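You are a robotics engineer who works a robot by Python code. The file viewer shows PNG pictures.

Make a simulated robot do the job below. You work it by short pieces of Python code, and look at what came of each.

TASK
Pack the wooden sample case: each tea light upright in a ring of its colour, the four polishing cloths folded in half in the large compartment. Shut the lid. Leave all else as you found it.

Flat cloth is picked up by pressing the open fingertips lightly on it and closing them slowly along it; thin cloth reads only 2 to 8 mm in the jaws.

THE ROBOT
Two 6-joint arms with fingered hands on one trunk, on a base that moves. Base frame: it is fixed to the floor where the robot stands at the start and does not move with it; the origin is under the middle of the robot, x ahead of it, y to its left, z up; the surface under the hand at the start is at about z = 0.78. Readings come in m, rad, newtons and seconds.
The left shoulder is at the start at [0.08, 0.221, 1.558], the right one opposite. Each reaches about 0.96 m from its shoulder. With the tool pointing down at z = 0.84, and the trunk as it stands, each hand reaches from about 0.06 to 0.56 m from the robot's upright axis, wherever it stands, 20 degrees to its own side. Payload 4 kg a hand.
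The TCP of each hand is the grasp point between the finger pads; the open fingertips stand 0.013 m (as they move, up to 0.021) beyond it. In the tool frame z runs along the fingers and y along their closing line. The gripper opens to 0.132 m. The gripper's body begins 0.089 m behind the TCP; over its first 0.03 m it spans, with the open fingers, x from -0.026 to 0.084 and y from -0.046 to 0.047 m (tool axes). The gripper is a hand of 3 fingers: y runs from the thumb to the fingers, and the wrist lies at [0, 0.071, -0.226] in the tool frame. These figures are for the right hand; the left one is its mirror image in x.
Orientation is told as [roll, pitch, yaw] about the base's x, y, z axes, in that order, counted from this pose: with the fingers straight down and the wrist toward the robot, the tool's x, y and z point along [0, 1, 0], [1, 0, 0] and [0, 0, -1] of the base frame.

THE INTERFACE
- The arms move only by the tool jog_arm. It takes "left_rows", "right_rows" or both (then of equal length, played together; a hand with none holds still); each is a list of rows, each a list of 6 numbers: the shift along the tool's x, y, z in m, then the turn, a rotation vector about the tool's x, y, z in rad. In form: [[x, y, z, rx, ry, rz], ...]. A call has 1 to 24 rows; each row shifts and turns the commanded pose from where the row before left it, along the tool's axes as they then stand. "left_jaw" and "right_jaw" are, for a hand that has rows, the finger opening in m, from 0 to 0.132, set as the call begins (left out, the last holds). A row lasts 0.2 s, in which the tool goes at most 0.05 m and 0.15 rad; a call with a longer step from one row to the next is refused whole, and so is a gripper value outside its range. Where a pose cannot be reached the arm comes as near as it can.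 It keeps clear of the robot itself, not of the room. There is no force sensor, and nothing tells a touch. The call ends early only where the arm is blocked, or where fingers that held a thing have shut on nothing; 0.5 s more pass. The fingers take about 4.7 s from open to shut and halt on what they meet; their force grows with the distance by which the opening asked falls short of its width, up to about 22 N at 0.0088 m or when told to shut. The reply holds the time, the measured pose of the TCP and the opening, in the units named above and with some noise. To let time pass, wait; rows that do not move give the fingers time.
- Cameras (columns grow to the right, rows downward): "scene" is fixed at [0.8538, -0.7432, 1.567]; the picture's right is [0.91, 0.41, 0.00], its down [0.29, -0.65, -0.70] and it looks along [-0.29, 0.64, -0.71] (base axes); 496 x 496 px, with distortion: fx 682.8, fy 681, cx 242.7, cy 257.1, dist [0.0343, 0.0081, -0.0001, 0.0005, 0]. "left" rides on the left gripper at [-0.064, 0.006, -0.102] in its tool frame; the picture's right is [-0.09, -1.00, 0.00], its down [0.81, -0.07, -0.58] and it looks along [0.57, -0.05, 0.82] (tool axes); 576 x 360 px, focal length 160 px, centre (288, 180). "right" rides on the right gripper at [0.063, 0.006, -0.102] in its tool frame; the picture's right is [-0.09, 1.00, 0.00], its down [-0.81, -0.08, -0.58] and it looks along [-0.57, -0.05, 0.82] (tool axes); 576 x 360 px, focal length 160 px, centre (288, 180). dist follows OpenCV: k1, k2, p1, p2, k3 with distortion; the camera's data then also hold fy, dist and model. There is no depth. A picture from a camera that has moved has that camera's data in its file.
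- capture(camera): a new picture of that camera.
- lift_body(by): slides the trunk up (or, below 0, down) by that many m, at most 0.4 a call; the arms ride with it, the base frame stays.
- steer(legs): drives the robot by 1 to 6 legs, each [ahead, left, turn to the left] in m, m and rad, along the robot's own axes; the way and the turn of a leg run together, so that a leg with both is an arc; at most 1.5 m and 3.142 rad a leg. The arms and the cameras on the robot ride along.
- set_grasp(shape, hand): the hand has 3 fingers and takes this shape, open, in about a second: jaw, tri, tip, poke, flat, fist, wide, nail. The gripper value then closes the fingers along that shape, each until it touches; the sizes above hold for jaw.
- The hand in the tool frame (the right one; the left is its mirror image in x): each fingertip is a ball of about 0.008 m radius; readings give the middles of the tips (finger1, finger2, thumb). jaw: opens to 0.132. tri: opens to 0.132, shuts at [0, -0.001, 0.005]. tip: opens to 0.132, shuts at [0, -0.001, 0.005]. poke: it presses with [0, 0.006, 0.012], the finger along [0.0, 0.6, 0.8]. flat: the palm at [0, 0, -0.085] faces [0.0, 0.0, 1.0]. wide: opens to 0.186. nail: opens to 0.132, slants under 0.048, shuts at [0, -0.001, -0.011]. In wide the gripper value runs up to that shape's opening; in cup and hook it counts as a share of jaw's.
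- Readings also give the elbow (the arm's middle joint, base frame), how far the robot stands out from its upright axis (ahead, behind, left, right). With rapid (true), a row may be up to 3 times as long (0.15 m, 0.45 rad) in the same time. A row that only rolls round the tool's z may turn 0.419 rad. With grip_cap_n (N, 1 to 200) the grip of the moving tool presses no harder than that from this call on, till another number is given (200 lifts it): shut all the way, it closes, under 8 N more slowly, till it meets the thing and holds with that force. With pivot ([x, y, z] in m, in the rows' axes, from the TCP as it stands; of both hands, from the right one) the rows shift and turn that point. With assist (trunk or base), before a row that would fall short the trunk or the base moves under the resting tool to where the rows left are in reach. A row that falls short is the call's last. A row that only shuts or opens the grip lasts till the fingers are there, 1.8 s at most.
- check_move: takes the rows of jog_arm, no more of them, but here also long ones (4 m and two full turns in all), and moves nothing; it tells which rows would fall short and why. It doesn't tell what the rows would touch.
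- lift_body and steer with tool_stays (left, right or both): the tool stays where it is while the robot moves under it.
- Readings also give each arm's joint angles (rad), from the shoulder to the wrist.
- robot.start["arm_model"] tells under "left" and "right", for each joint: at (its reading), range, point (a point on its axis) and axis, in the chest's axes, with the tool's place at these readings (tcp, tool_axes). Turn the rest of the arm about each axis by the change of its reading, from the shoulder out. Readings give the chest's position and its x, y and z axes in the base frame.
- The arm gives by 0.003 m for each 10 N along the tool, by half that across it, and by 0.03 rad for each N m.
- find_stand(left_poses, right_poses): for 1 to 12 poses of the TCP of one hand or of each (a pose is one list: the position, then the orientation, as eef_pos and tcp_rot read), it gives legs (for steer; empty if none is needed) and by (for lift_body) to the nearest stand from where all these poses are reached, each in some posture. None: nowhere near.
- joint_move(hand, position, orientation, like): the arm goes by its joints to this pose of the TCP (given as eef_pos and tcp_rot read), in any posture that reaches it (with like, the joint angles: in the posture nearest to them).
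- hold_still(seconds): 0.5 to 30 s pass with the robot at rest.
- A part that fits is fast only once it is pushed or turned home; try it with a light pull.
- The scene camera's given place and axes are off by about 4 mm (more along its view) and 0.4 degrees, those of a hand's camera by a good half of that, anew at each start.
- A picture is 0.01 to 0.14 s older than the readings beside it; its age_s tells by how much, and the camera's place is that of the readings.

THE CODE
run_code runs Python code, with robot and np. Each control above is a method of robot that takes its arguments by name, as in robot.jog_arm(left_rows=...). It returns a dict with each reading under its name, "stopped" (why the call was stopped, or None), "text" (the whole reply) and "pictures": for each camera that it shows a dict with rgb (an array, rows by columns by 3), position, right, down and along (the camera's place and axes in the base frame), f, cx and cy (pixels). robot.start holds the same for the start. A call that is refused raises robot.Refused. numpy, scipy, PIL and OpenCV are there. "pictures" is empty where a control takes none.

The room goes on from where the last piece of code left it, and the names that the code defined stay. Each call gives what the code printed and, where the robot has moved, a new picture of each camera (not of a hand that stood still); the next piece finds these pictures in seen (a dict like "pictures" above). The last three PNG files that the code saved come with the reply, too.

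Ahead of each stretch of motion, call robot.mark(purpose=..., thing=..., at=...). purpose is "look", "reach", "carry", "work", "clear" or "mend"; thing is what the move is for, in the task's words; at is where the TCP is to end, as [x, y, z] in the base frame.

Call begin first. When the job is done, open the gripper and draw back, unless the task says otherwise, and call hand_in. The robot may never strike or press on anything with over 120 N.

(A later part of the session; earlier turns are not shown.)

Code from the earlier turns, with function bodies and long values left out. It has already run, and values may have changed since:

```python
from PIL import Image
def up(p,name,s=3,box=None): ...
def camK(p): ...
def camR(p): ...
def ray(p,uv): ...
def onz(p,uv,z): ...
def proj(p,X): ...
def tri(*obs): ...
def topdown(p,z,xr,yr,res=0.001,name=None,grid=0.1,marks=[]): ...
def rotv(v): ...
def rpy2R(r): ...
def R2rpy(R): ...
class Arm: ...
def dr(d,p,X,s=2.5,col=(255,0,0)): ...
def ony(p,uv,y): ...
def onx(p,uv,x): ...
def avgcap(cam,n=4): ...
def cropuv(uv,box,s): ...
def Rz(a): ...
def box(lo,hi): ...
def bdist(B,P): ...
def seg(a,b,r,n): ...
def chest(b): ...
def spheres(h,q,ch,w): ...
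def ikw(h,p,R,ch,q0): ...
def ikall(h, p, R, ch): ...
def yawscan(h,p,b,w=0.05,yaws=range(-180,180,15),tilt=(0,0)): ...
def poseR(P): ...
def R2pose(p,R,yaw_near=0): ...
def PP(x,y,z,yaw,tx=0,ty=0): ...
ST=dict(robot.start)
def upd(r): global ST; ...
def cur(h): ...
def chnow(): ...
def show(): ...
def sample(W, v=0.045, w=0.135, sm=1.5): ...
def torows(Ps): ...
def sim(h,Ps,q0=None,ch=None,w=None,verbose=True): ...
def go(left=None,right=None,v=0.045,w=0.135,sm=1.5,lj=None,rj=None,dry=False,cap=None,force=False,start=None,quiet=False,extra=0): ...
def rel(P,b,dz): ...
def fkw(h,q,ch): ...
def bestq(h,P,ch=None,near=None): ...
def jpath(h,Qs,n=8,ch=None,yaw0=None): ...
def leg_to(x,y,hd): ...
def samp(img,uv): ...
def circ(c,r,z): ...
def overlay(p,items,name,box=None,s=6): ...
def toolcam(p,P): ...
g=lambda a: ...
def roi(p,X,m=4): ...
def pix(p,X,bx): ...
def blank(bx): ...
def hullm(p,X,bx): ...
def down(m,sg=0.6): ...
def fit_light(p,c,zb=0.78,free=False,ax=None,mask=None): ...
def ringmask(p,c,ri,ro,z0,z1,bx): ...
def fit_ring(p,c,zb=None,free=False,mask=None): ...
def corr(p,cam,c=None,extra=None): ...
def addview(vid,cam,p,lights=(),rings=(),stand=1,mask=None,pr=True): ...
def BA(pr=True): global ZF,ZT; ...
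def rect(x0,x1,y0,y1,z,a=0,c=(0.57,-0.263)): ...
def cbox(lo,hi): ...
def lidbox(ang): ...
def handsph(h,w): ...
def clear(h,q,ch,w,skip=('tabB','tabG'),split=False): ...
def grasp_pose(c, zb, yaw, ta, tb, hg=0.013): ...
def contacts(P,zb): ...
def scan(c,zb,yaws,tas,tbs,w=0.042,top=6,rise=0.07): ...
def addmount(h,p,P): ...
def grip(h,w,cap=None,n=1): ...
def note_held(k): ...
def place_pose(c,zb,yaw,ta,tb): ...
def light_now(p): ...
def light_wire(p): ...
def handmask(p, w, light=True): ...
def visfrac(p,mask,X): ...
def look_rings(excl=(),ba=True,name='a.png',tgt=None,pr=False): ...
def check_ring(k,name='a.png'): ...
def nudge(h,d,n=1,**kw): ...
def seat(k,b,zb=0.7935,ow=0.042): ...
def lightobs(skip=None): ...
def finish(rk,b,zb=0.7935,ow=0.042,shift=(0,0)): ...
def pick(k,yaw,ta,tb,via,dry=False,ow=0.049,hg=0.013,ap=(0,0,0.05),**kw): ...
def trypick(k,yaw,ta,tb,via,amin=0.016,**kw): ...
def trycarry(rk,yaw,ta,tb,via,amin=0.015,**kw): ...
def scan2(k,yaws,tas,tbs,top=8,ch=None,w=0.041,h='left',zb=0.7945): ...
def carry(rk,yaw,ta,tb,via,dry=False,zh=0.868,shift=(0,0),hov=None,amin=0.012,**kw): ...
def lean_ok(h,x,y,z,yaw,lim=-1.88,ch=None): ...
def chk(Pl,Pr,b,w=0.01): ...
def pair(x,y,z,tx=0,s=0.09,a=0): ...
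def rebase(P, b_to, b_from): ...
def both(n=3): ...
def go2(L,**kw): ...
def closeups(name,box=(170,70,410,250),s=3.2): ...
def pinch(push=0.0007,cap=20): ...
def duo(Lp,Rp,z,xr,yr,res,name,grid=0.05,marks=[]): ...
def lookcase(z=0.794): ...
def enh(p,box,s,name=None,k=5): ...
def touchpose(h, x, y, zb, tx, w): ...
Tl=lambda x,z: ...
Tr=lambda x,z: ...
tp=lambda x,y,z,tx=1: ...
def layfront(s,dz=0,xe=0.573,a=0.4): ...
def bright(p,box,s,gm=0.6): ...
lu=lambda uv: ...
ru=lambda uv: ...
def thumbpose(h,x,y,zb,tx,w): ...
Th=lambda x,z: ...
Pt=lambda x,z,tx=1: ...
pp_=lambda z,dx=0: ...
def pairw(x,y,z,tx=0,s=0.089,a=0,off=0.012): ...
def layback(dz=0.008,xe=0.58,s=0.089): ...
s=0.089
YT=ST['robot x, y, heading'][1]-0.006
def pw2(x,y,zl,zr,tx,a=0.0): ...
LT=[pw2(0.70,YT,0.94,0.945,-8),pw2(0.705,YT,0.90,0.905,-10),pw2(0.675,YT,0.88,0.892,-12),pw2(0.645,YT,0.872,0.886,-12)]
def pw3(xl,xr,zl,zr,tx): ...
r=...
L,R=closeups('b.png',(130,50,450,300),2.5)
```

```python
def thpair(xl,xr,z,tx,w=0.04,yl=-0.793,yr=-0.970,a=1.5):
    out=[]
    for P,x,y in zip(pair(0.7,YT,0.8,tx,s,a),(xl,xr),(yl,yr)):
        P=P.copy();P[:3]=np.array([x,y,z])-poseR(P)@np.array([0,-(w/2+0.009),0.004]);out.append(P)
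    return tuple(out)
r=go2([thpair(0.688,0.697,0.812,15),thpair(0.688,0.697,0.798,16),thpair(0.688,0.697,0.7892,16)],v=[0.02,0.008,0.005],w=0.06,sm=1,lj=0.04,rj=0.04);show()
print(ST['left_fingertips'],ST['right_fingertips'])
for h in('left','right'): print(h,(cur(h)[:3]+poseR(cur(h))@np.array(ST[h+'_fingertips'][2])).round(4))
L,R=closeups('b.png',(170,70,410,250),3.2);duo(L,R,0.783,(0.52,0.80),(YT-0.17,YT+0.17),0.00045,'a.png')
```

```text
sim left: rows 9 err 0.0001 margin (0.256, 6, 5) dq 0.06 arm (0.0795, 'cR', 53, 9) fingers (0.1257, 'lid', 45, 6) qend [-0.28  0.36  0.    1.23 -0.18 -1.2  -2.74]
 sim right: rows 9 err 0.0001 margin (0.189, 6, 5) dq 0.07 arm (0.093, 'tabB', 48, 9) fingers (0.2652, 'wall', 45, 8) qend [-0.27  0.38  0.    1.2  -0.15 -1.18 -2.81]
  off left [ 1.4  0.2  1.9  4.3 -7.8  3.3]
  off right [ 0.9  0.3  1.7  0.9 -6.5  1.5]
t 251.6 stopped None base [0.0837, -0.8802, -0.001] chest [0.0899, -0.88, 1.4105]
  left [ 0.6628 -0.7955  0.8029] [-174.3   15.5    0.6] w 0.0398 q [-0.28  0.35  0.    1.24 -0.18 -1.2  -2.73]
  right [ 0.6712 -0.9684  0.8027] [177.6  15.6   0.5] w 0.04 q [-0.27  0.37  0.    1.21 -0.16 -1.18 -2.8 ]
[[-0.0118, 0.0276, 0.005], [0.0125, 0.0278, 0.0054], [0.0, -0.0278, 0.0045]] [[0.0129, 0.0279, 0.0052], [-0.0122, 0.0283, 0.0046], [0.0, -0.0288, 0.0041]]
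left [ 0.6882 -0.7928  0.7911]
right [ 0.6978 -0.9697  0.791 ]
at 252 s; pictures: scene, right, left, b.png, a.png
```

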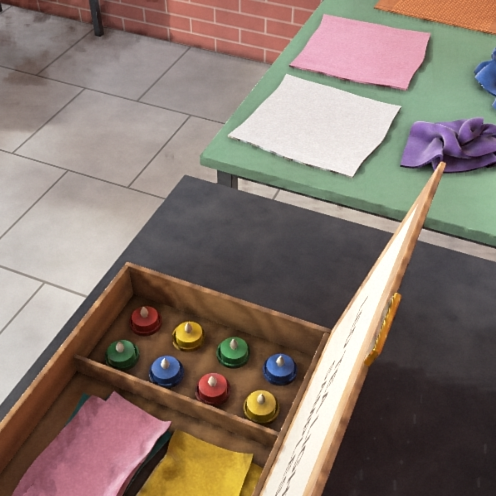

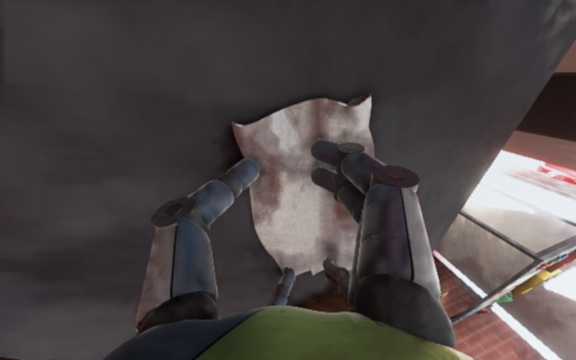

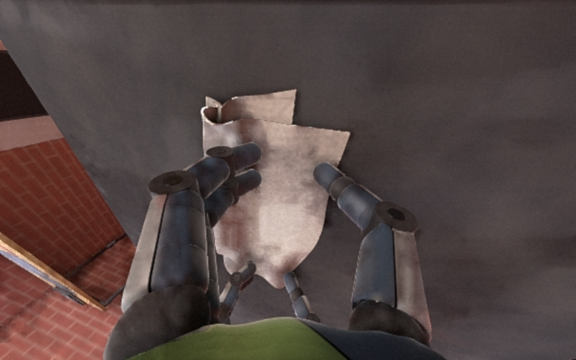

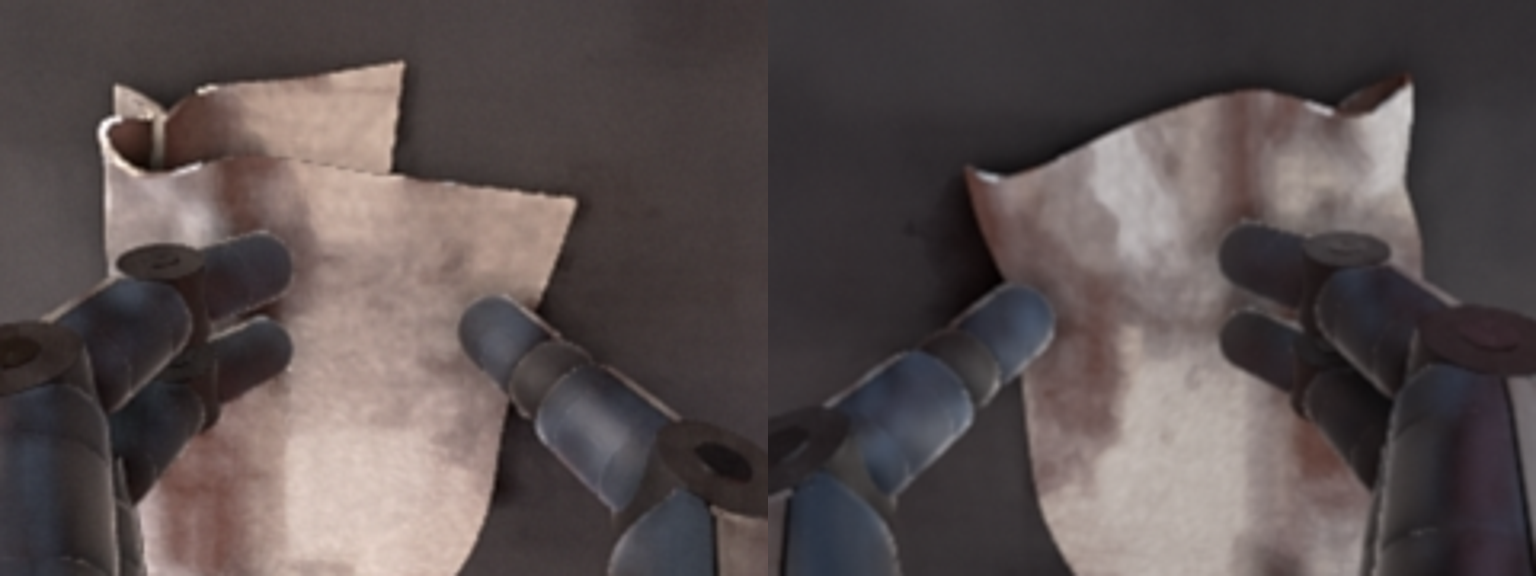

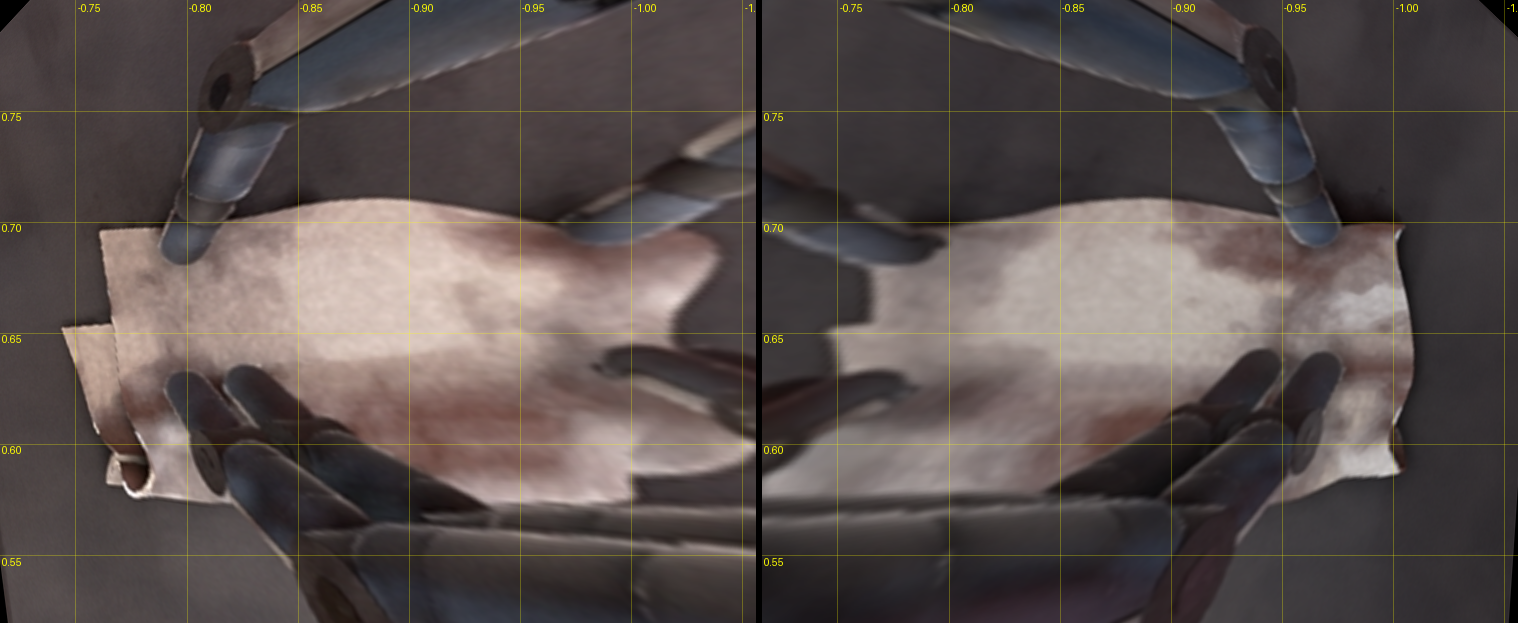

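```python
def shift(h,d):
    P=cur(h).copy();P[:3]+=d;return P
r=go([shift('left',np.array([0.068,0,0]))],[shift('right',np.array([0.062,0,0]))],v=0.009,w=0.06,sm=1);show()
for h in('left','right'): print(h,(cur(h)[:3]+poseR(cur(h))@np.array(ST[h+'_fingertips'][2])).round(4))
L,R=closeups('b.png',(170,70,410,250),3.2);duo(L,R,0.783,(0.55,0.83),(YT-0.17,YT+0.17),0.00045,'a.png')
```

```text
sim left: rows 9 err 0.0002 margin (0.259, 6, 7) dq 0.06 arm (0.0565, 'lid', 53, 9) fingers (0.1209, 'lid', 31, 9) qend [-0.25  0.59  0.    0.86 -0.18 -1.06 -2.74]
 sim right: rows 9 err 0.0002 margin (0.187, 6, 9) dq 0.05 arm (0.095, 'tabB', 48, 0) fingers (0.2025, 'wall', 45, 9) qend [-0.24  0.59  0.    0.86 -0.15 -1.05 -2.81]
  off left [-2.4 -0.1  0.   2.   3.   0.9]
  off right [-2.   0.3 -0.2  0.   2.  -0.1]
t 253.9 stopped None base [0.0837, -0.8802, -0.001] chest [0.0882, -0.8799, 1.4104]
  left [ 0.7284 -0.7956  0.8029] [-174.1   15.7    0.7] w 0.04 q [-0.25  0.58  0.    0.88 -0.18 -1.06 -2.74]
  right [ 0.7312 -0.9681  0.8025] [177.6  15.7   0.5] w 0.0406 q [-0.24  0.58  0.    0.87 -0.15 -1.05 -2.81]
left [ 0.7545 -0.793   0.7915]
right [ 0.7578 -0.9694  0.7908]
at 254 s; pictures: scene, right, left, b.png, a.png
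```

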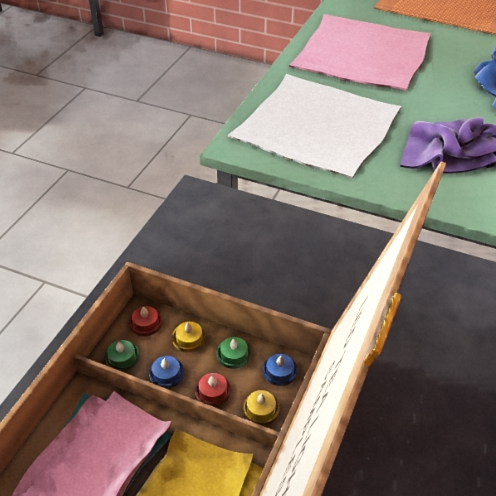

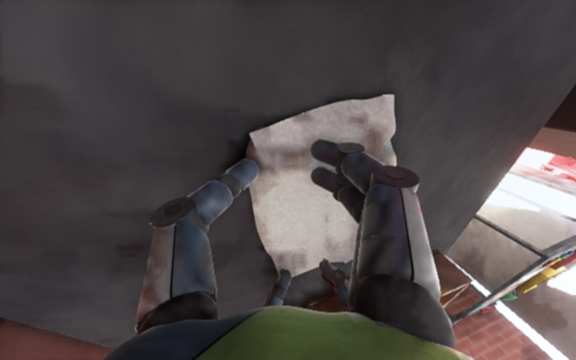

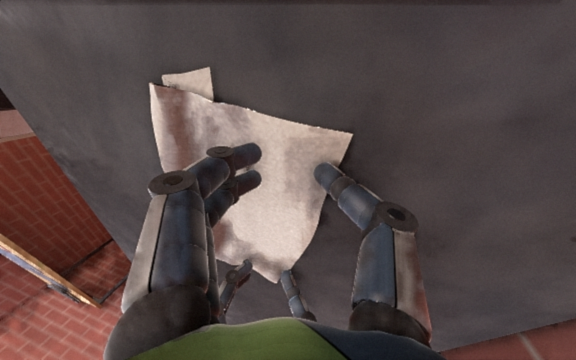

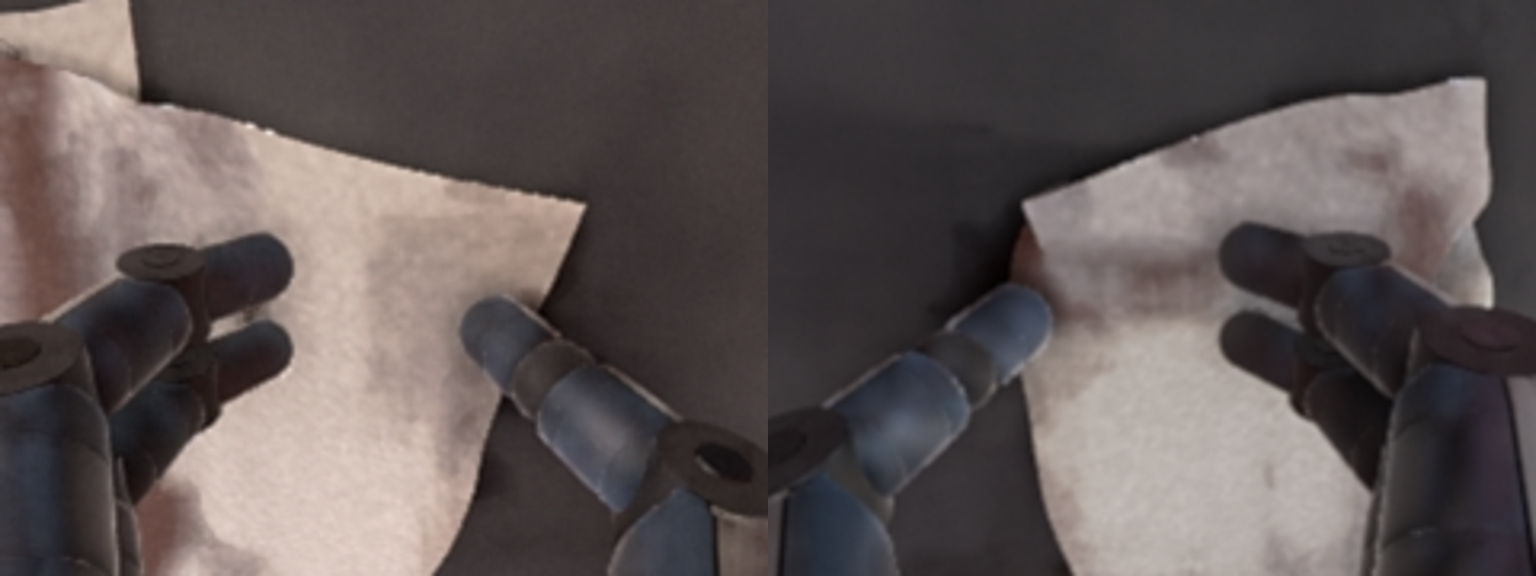

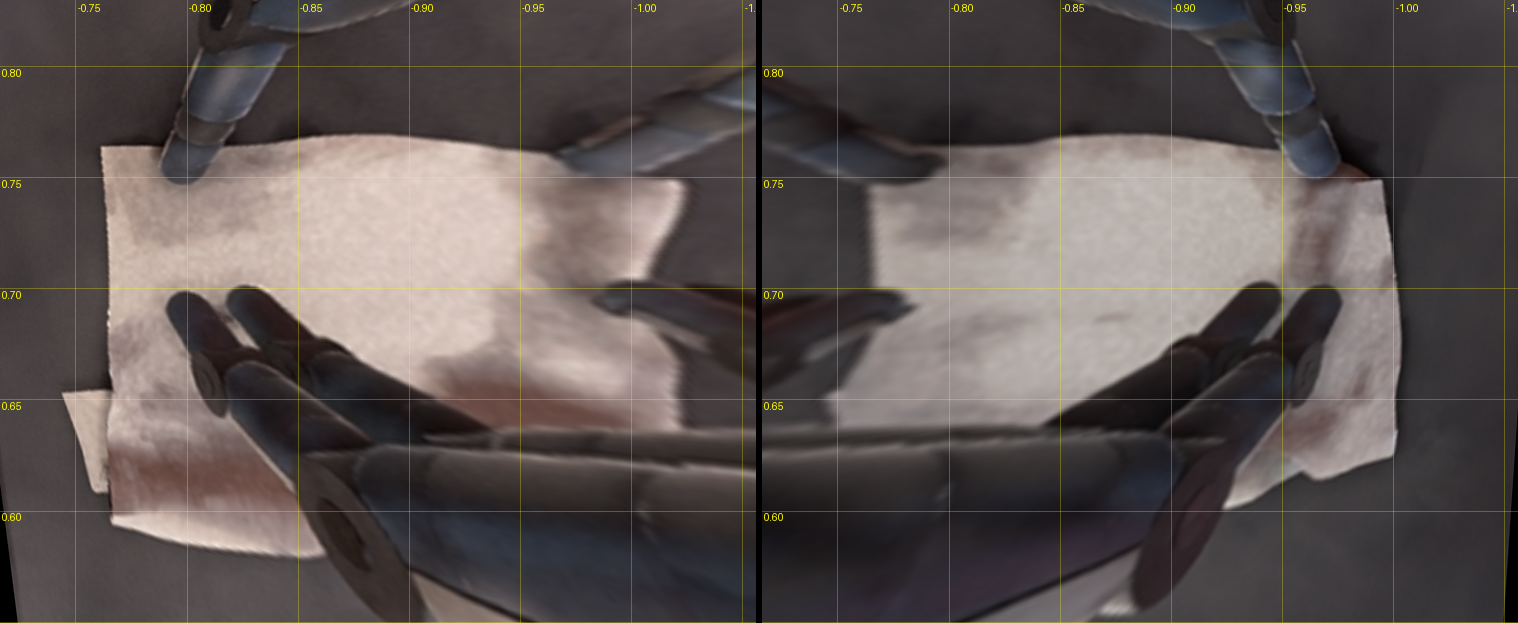

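```python
L,R=both(6)
a=overlay(R,[],None,(225,90,345,190),6.5);b=overlay(L,[],None,(220,225,320,300),8)
K=Image.new('RGB',(a.width+b.width,a.height));K.paste(a,(0,0));K.paste(b,(a.width,0));K.save('a.png')
```

```text
at 254 s; pictures: a.png
```

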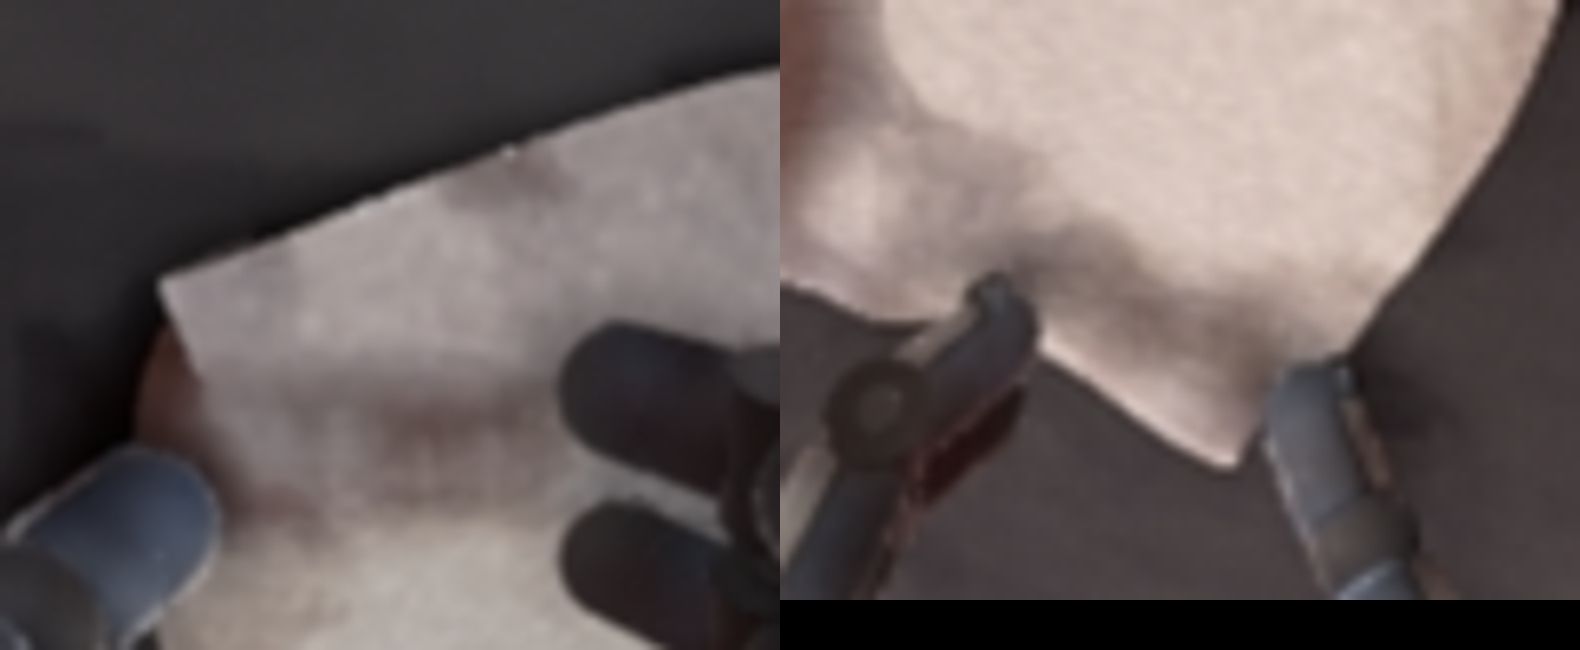

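```python
A1=thpair(0.7545,0.756,0.797,9,yl=-0.793,yr=-0.966)
A2=thpair(0.7545,0.754,0.7945,3,yl=-0.793,yr=-0.965)
A3=thpair(0.7545,0.754,0.7885,3,yl=-0.793,yr=-0.965)
print(np.round(A3,4))
r=go2([A1,A2,A3],v=[0.006,0.006,0.004],w=0.07,sm=0.7);show()
print(ST['left_fingertips'],ST['right_fingertips'])
L,R=closeups('b.png',(170,70,410,250),3.2)
```

```text
[[ 0.7259 -0.7958  0.794  -3.0456  0.0523  0.0014]
 [ 0.7253 -0.9637  0.794   3.098   0.0523  0.0014]]
 sim left: rows 6 err 0.0000 margin (0.268, 6, 1) dq 0.09 arm (0.0565, 'lid', 53, 0) fingers (0.1212, 'lid', 31, 0) qend [-0.28  0.4   0.    1.11 -0.28 -0.93 -2.67]
 sim right: rows 6 err 0.0000 margin (0.196, 6, 1) dq 0.10 arm (0.094, 'tabB', 48, 6) fingers (0.2044, 'wall', 45, 0) qend [-0.27  0.4   0.    1.12 -0.24 -0.91 -2.74]
  off left [  4.1   0.3   3.   -3.5 -14.   -2.8]
  off right [ 0.4  0.   0.6 -1.9 -0.3 -1.7]
t 256.0 stopped None base [0.0837, -0.8801, -0.001] chest [0.089, -0.8797, 1.4105]
  left [ 0.73   -0.7955  0.797 ] [-174.7    2.2   -0.1] w 0.0437 q [-0.28  0.4   0.    1.13 -0.29 -0.92 -2.67]
  right [ 0.7257 -0.9637  0.7946] [177.4   3.   -0. ] w 0.0372 q [-0.27  0.39  0.    1.13 -0.24 -0.92 -2.74]
[[-0.0118, 0.0276, 0.005], [0.0125, 0.0278, 0.0054], [-0.0004, -0.032, 0.005]] [[0.0113, 0.0277, 0.0049], [-0.012, 0.0266, 0.0053], [0.0003, -0.0241, 0.0026]]
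at 257 s; pictures: scene, right, left, b.png
```

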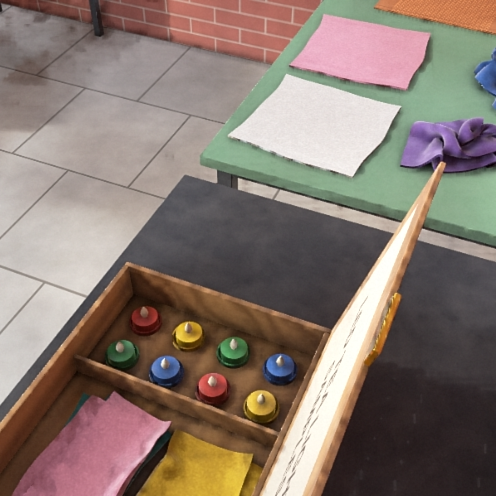

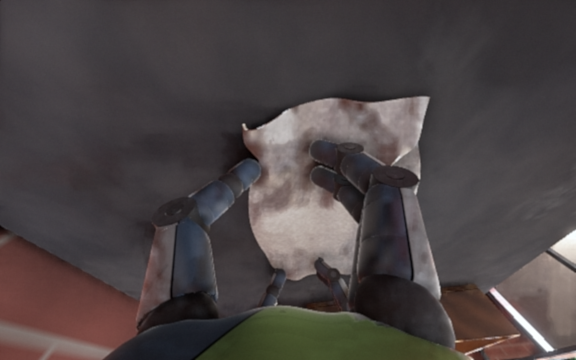

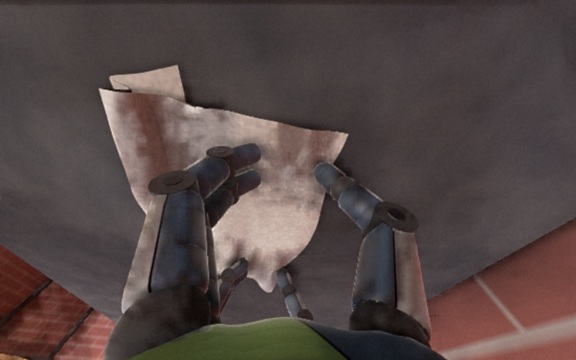

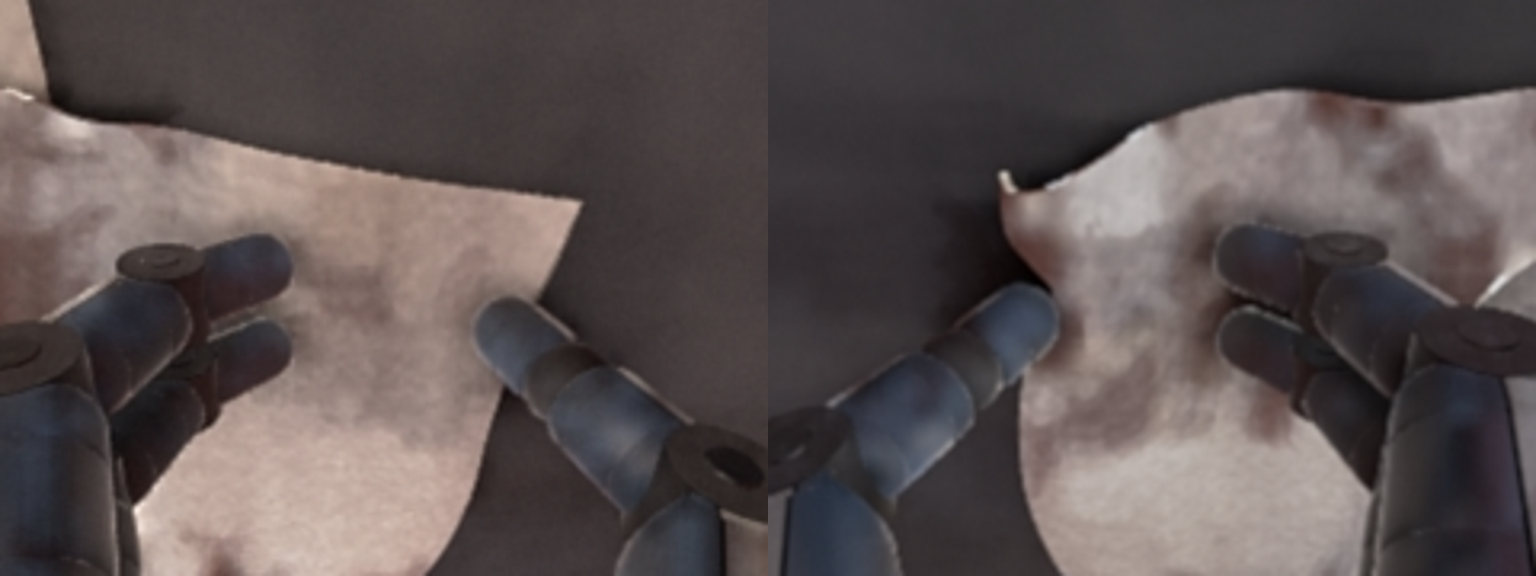

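```python
pinch(push=0.0)
print(ST['left_fingertips'],ST['right_fingertips'])
L,R=closeups('b.png',(170,70,410,250),3.2);duo(L,R,0.783,(0.55,0.83),(YT-0.17,YT+0.17),0.00045,'a.png')
```

```text
t 261.1 stopped None base [0.0837, -0.8801, -0.001] chest [0.0898, -0.88, 1.4103]
  left [ 0.7275 -0.7959  0.794 ] [-174.7    3.    -0.1] w 0.0075 q [-0.28  0.4   0.    1.12 -0.28 -0.93 -2.67]
  right [ 0.7282 -0.9635  0.795 ] [177.5   2.8  -0. ] w 0.0 q [-0.27  0.39  0.    1.13 -0.24 -0.91 -2.74]
[[-0.0114, -0.0052, 0.001], [0.0119, -0.0098, -0.0003], [0.0004, -0.0171, 0.0011]] [[0.0129, 0.0004, 0.0052], [-0.012, 0.0016, 0.0047], [-0.0001, -0.0108, 0.0032]]
at 261 s; pictures: scene, right, left, b.png, a.png
```

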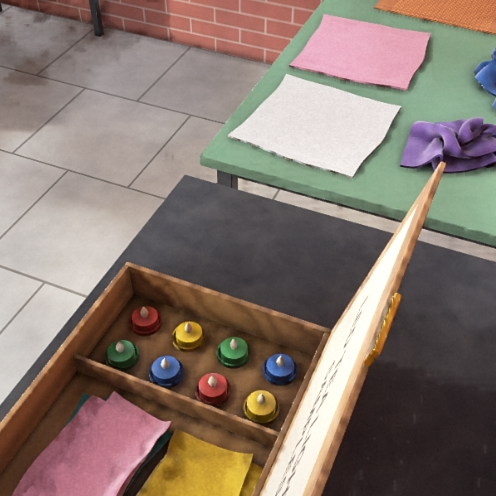

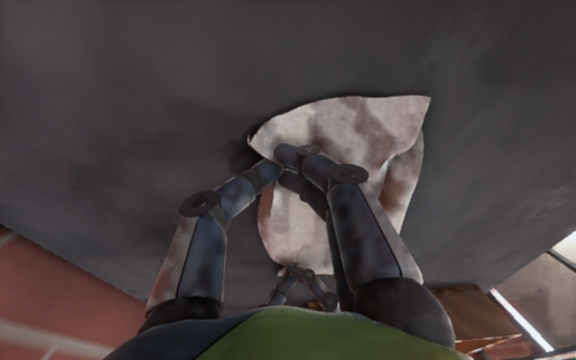

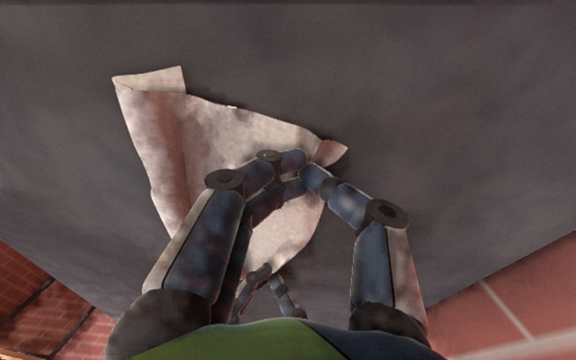

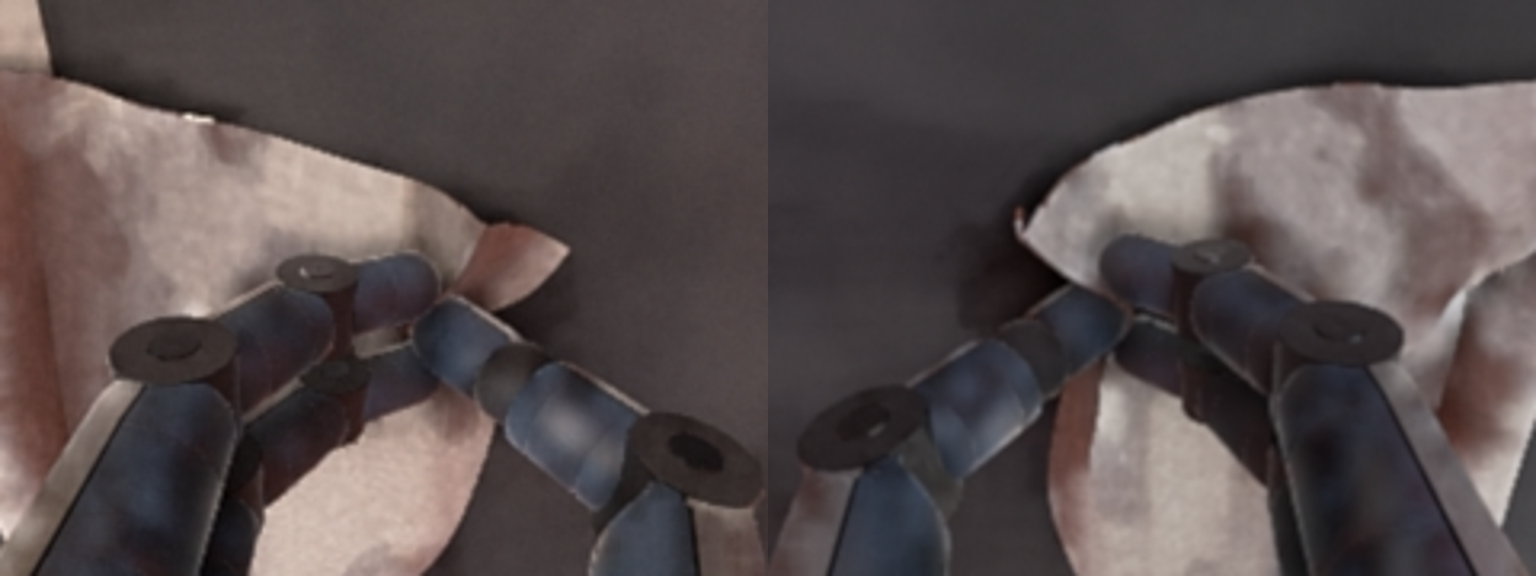

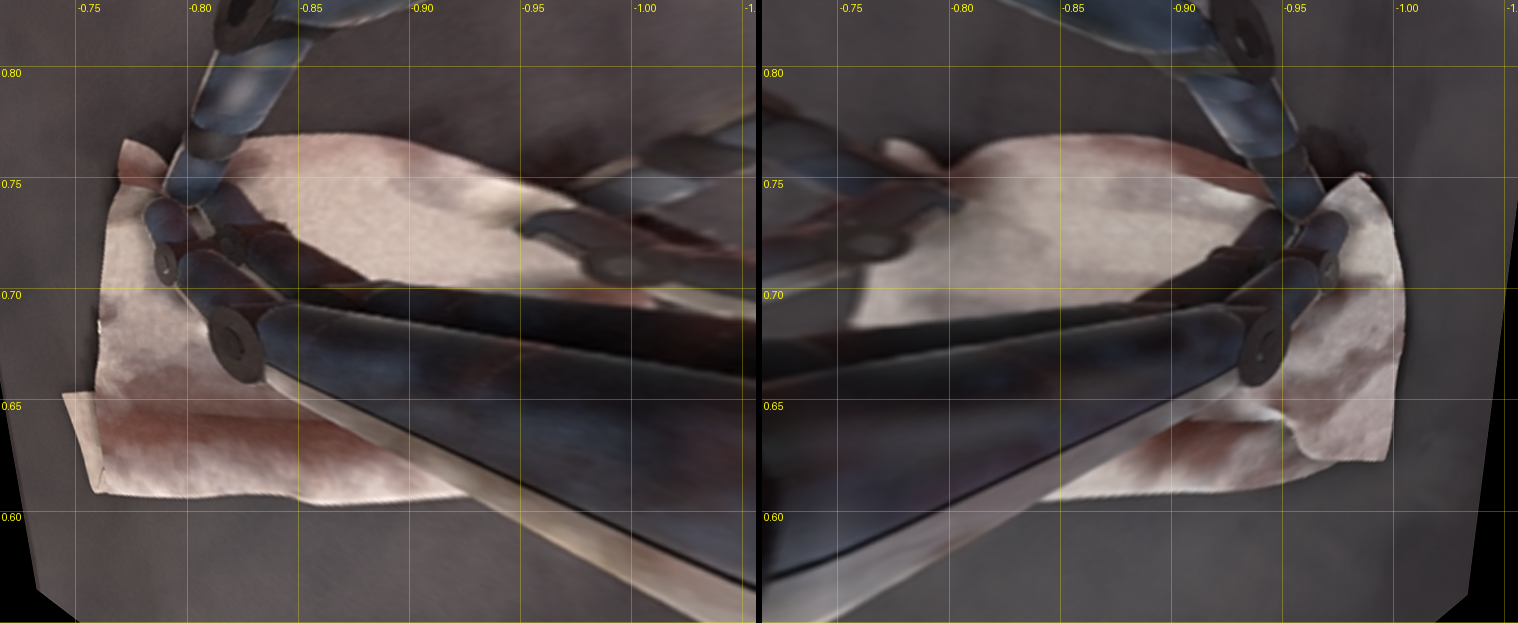

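```python
def pw(x,y,z,tx=0,s=0.0845,a=0,ol=0.012,orr=0.005):
    l,r_=pair(x,y,z,tx,s,a);l=l.copy();r_=r_.copy();l[:3]+=poseR(l)[:,1]*ol;r_[:3]+=poseR(r_)[:,1]*orr;return l,r_
YW=-0.8797
r=go2([pw(0.725,YW,0.85,3,a=-1),pw(0.70,YW,0.90,2)],v=[0.014,0.018],w=0.06,sm=1.5);show()
print(ST['left_fingertips'],ST['right_fingertips'])
L,R=closeups('b.png',(130,40,450,300),2.5)
```

```text
sim left: rows 9 err 0.0000 margin (0.229, 6, 7) dq 0.07 arm (0.0617, 'lid', 53, 0) fingers (0.1253, 'cR', 17, 5) qend [-0.3   0.29  0.    1.59 -0.24 -1.26 -2.77]
 sim right: rows 9 err 0.0000 margin (0.227, 6, 9) dq 0.07 arm (0.095, 'tabB', 48, 0) fingers (0.2227, 'wall', 45, 0) qend [-0.29  0.3   0.    1.57 -0.24 -1.25 -2.77]
  off left [-0.   0.5 -2.3 -5.3  7.3 -2.3]
  off right [-1.  -0.1 -2.8 -1.8 14.  -3.5]
t 263.7 stopped None base [0.0837, -0.8802, -0.001] chest [0.0906, -0.8798, 1.4103]
  left [ 0.688  -0.7955  0.8981] [-176.3    2.4   -0.1] w 0.0057 q [-0.3   0.28  0.    1.59 -0.24 -1.26 -2.78]
  right [ 0.694  -0.964   0.8974] [175.9   2.8  -0.2] w 0.0 q [-0.29  0.3   0.    1.57 -0.23 -1.26 -2.77]
[[-0.0125, -0.007, 0.0019], [0.0109, -0.0089, 0.0006], [0.0006, -0.0147, -0.0004]] [[0.0129, 0.0004, 0.0052], [-0.012, 0.0016, 0.0047], [0.0, -0.0106, 0.004]]
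at 264 s; pictures: scene, right, left, b.png
```

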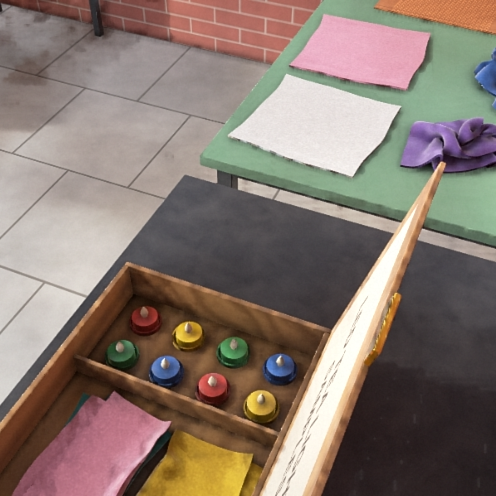

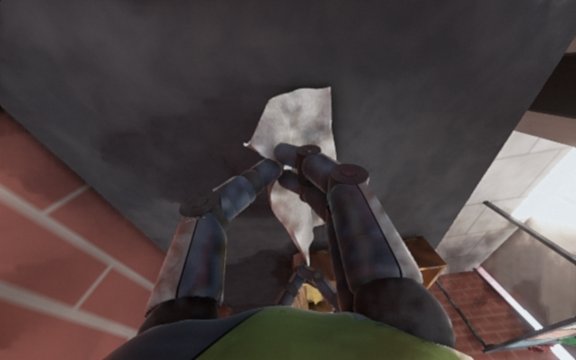

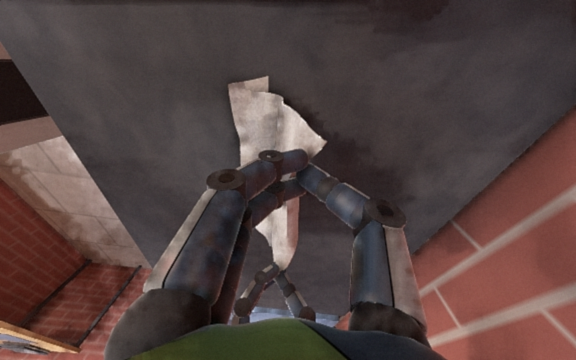

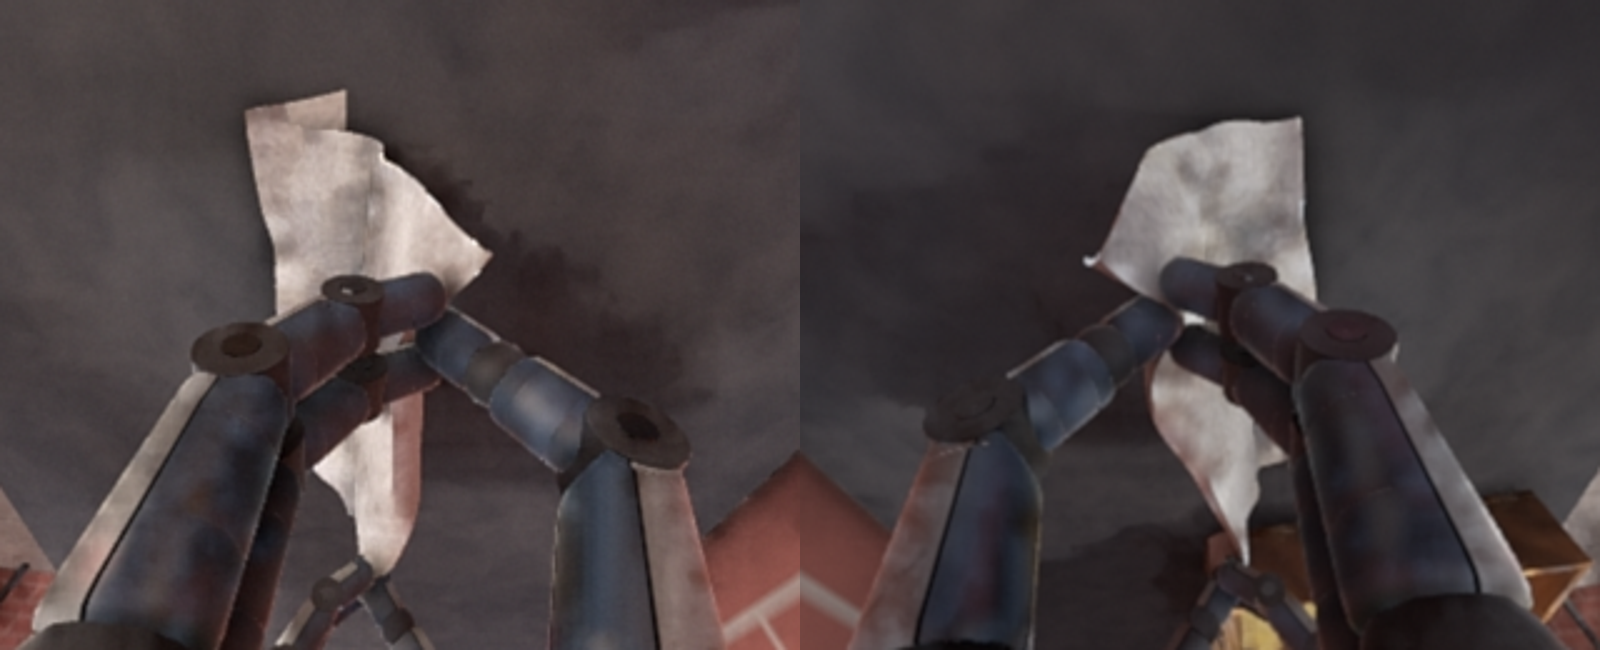

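```python
robot.mark(purpose="carry",thing="white polishing cloth",at=[0.68,-0.49,0.82])
r=go2([pw(0.675,YW,0.99,-3),pw(0.665,YW,1.10,-10)],v=[0.025,0.025],w=0.06,sm=1.5);show()
L,R=closeups('b.png',(170,40,410,300),3.0)
```

```text
sim left: rows 10 err 0.0001 margin (0.136, 6, 10) dq 0.08 arm (0.0981, 'lid', 53, 0) fingers (0.1295, 'lid', 45, 0) qend [-0.36  0.33  0.    2.13 -0.32 -1.63 -2.87]
 sim right: rows 10 err 0.0001 margin (0.133, 6, 10) dq 0.08 arm (0.1974, 'tabB', 48, 0) fingers (0.257, 'wall', 45, 0) qend [-0.35  0.35  0.    2.11 -0.31 -1.62 -2.87]
STOPPED stopped in row 10 (left hand): the held thing left the tool; the commanded pose is now the measured one
  off left [-0.6  0.4 -0.2  0.4 -4.1  3.3]
  off right [-0.9  0.2 -0.7  2.9 -5.5  5.1]
t 266.3 stopped stopped in row 10 (left hand): the held thing left the tool; the commanded pose is now the measured one base [0.0837, -0.8801, -0.001] chest [0.0904, -0.8799, 1.4103]
  left [ 0.6526 -0.7956  1.0977] [-176.   -10.2    0.2] w 0.0 q [-0.36  0.32  0.    2.14 -0.32 -1.62 -2.86]
  right [ 0.6592 -0.9637  1.0984] [176.2 -10.3   0.3] w 0.0 q [-0.36  0.33  0.    2.12 -0.32 -1.62 -2.87]
at 267 s; pictures: scene, right, left, b.png
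```

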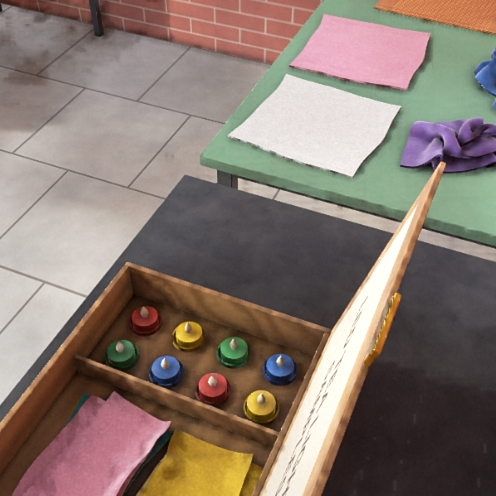

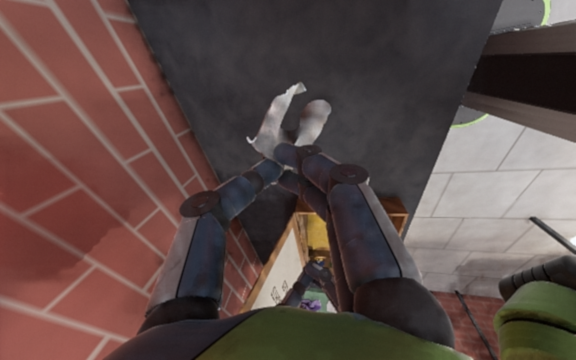

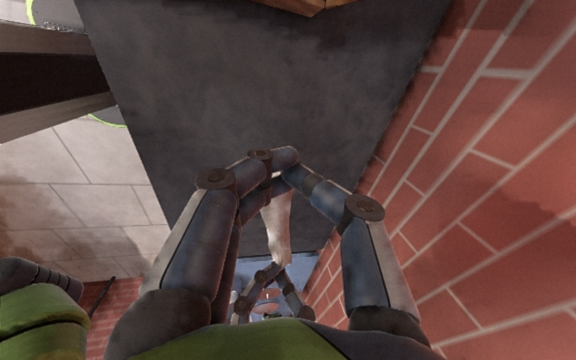

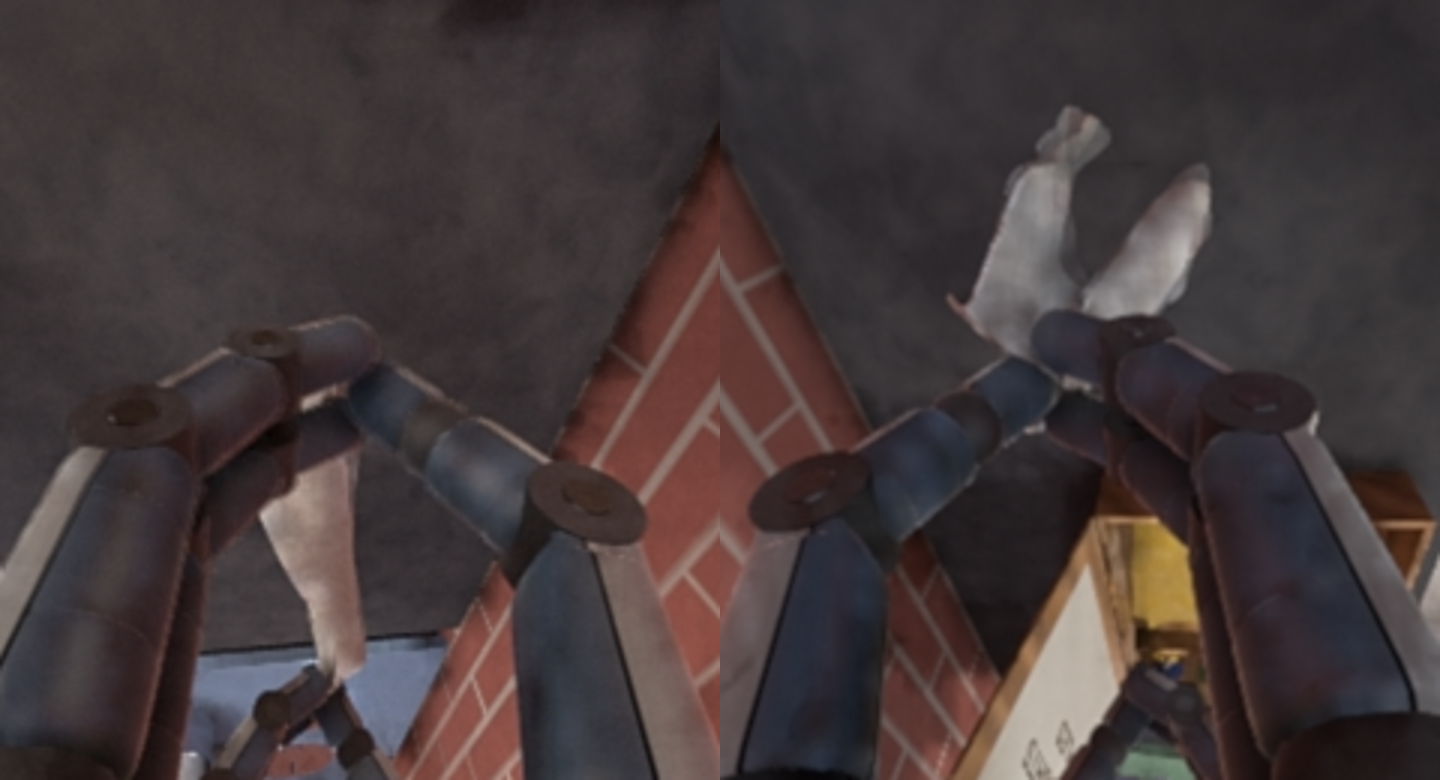

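```python
import time
L,R=both(5)
a=overlay(L,[],None,(220,130,340,290),6);b=overlay(R,[],None,(230,60,350,220),6)
K=Image.new('RGB',(a.width+b.width,a.height));K.paste(a,(0,0));K.paste(b,(a.width,0));K.save('a.png')
print(ST['left_fingertips'],ST['right_fingertips']);print(L['position'],R['position'])
for z in (1.0,0.95,0.9,0.85,0.8): print(z,np.round(onz(R,(299,83),z),3),np.round(onz(R,(327,100),z),3))
```

```text
[[-0.0114, 0.0036, 0.0048], [0.0116, 0.0039, 0.0048], [0.0004, -0.008, 0.0038]] [[0.0129, 0.0004, 0.0052], [-0.012, 0.0016, 0.0047], [0.0, -0.0106, 0.004]]
[ 0.6249 -0.7315  1.1948] [ 0.6287 -1.025   1.1974]
1.0 [ 0.655 -1.01   1.   ] [ 0.626 -0.989  1.   ]
0.95 [ 0.661 -1.006  0.95 ] [ 0.625 -0.98   0.95 ]
0.9 [ 0.668 -1.002  0.9  ] [ 0.625 -0.972  0.9  ]
0.85 [ 0.674 -0.998  0.85 ] [ 0.624 -0.963  0.85 ]
0.8 [ 0.681 -0.995  0.8  ] [ 0.623 -0.954  0.8  ]
at 272 s; pictures: a.png
```

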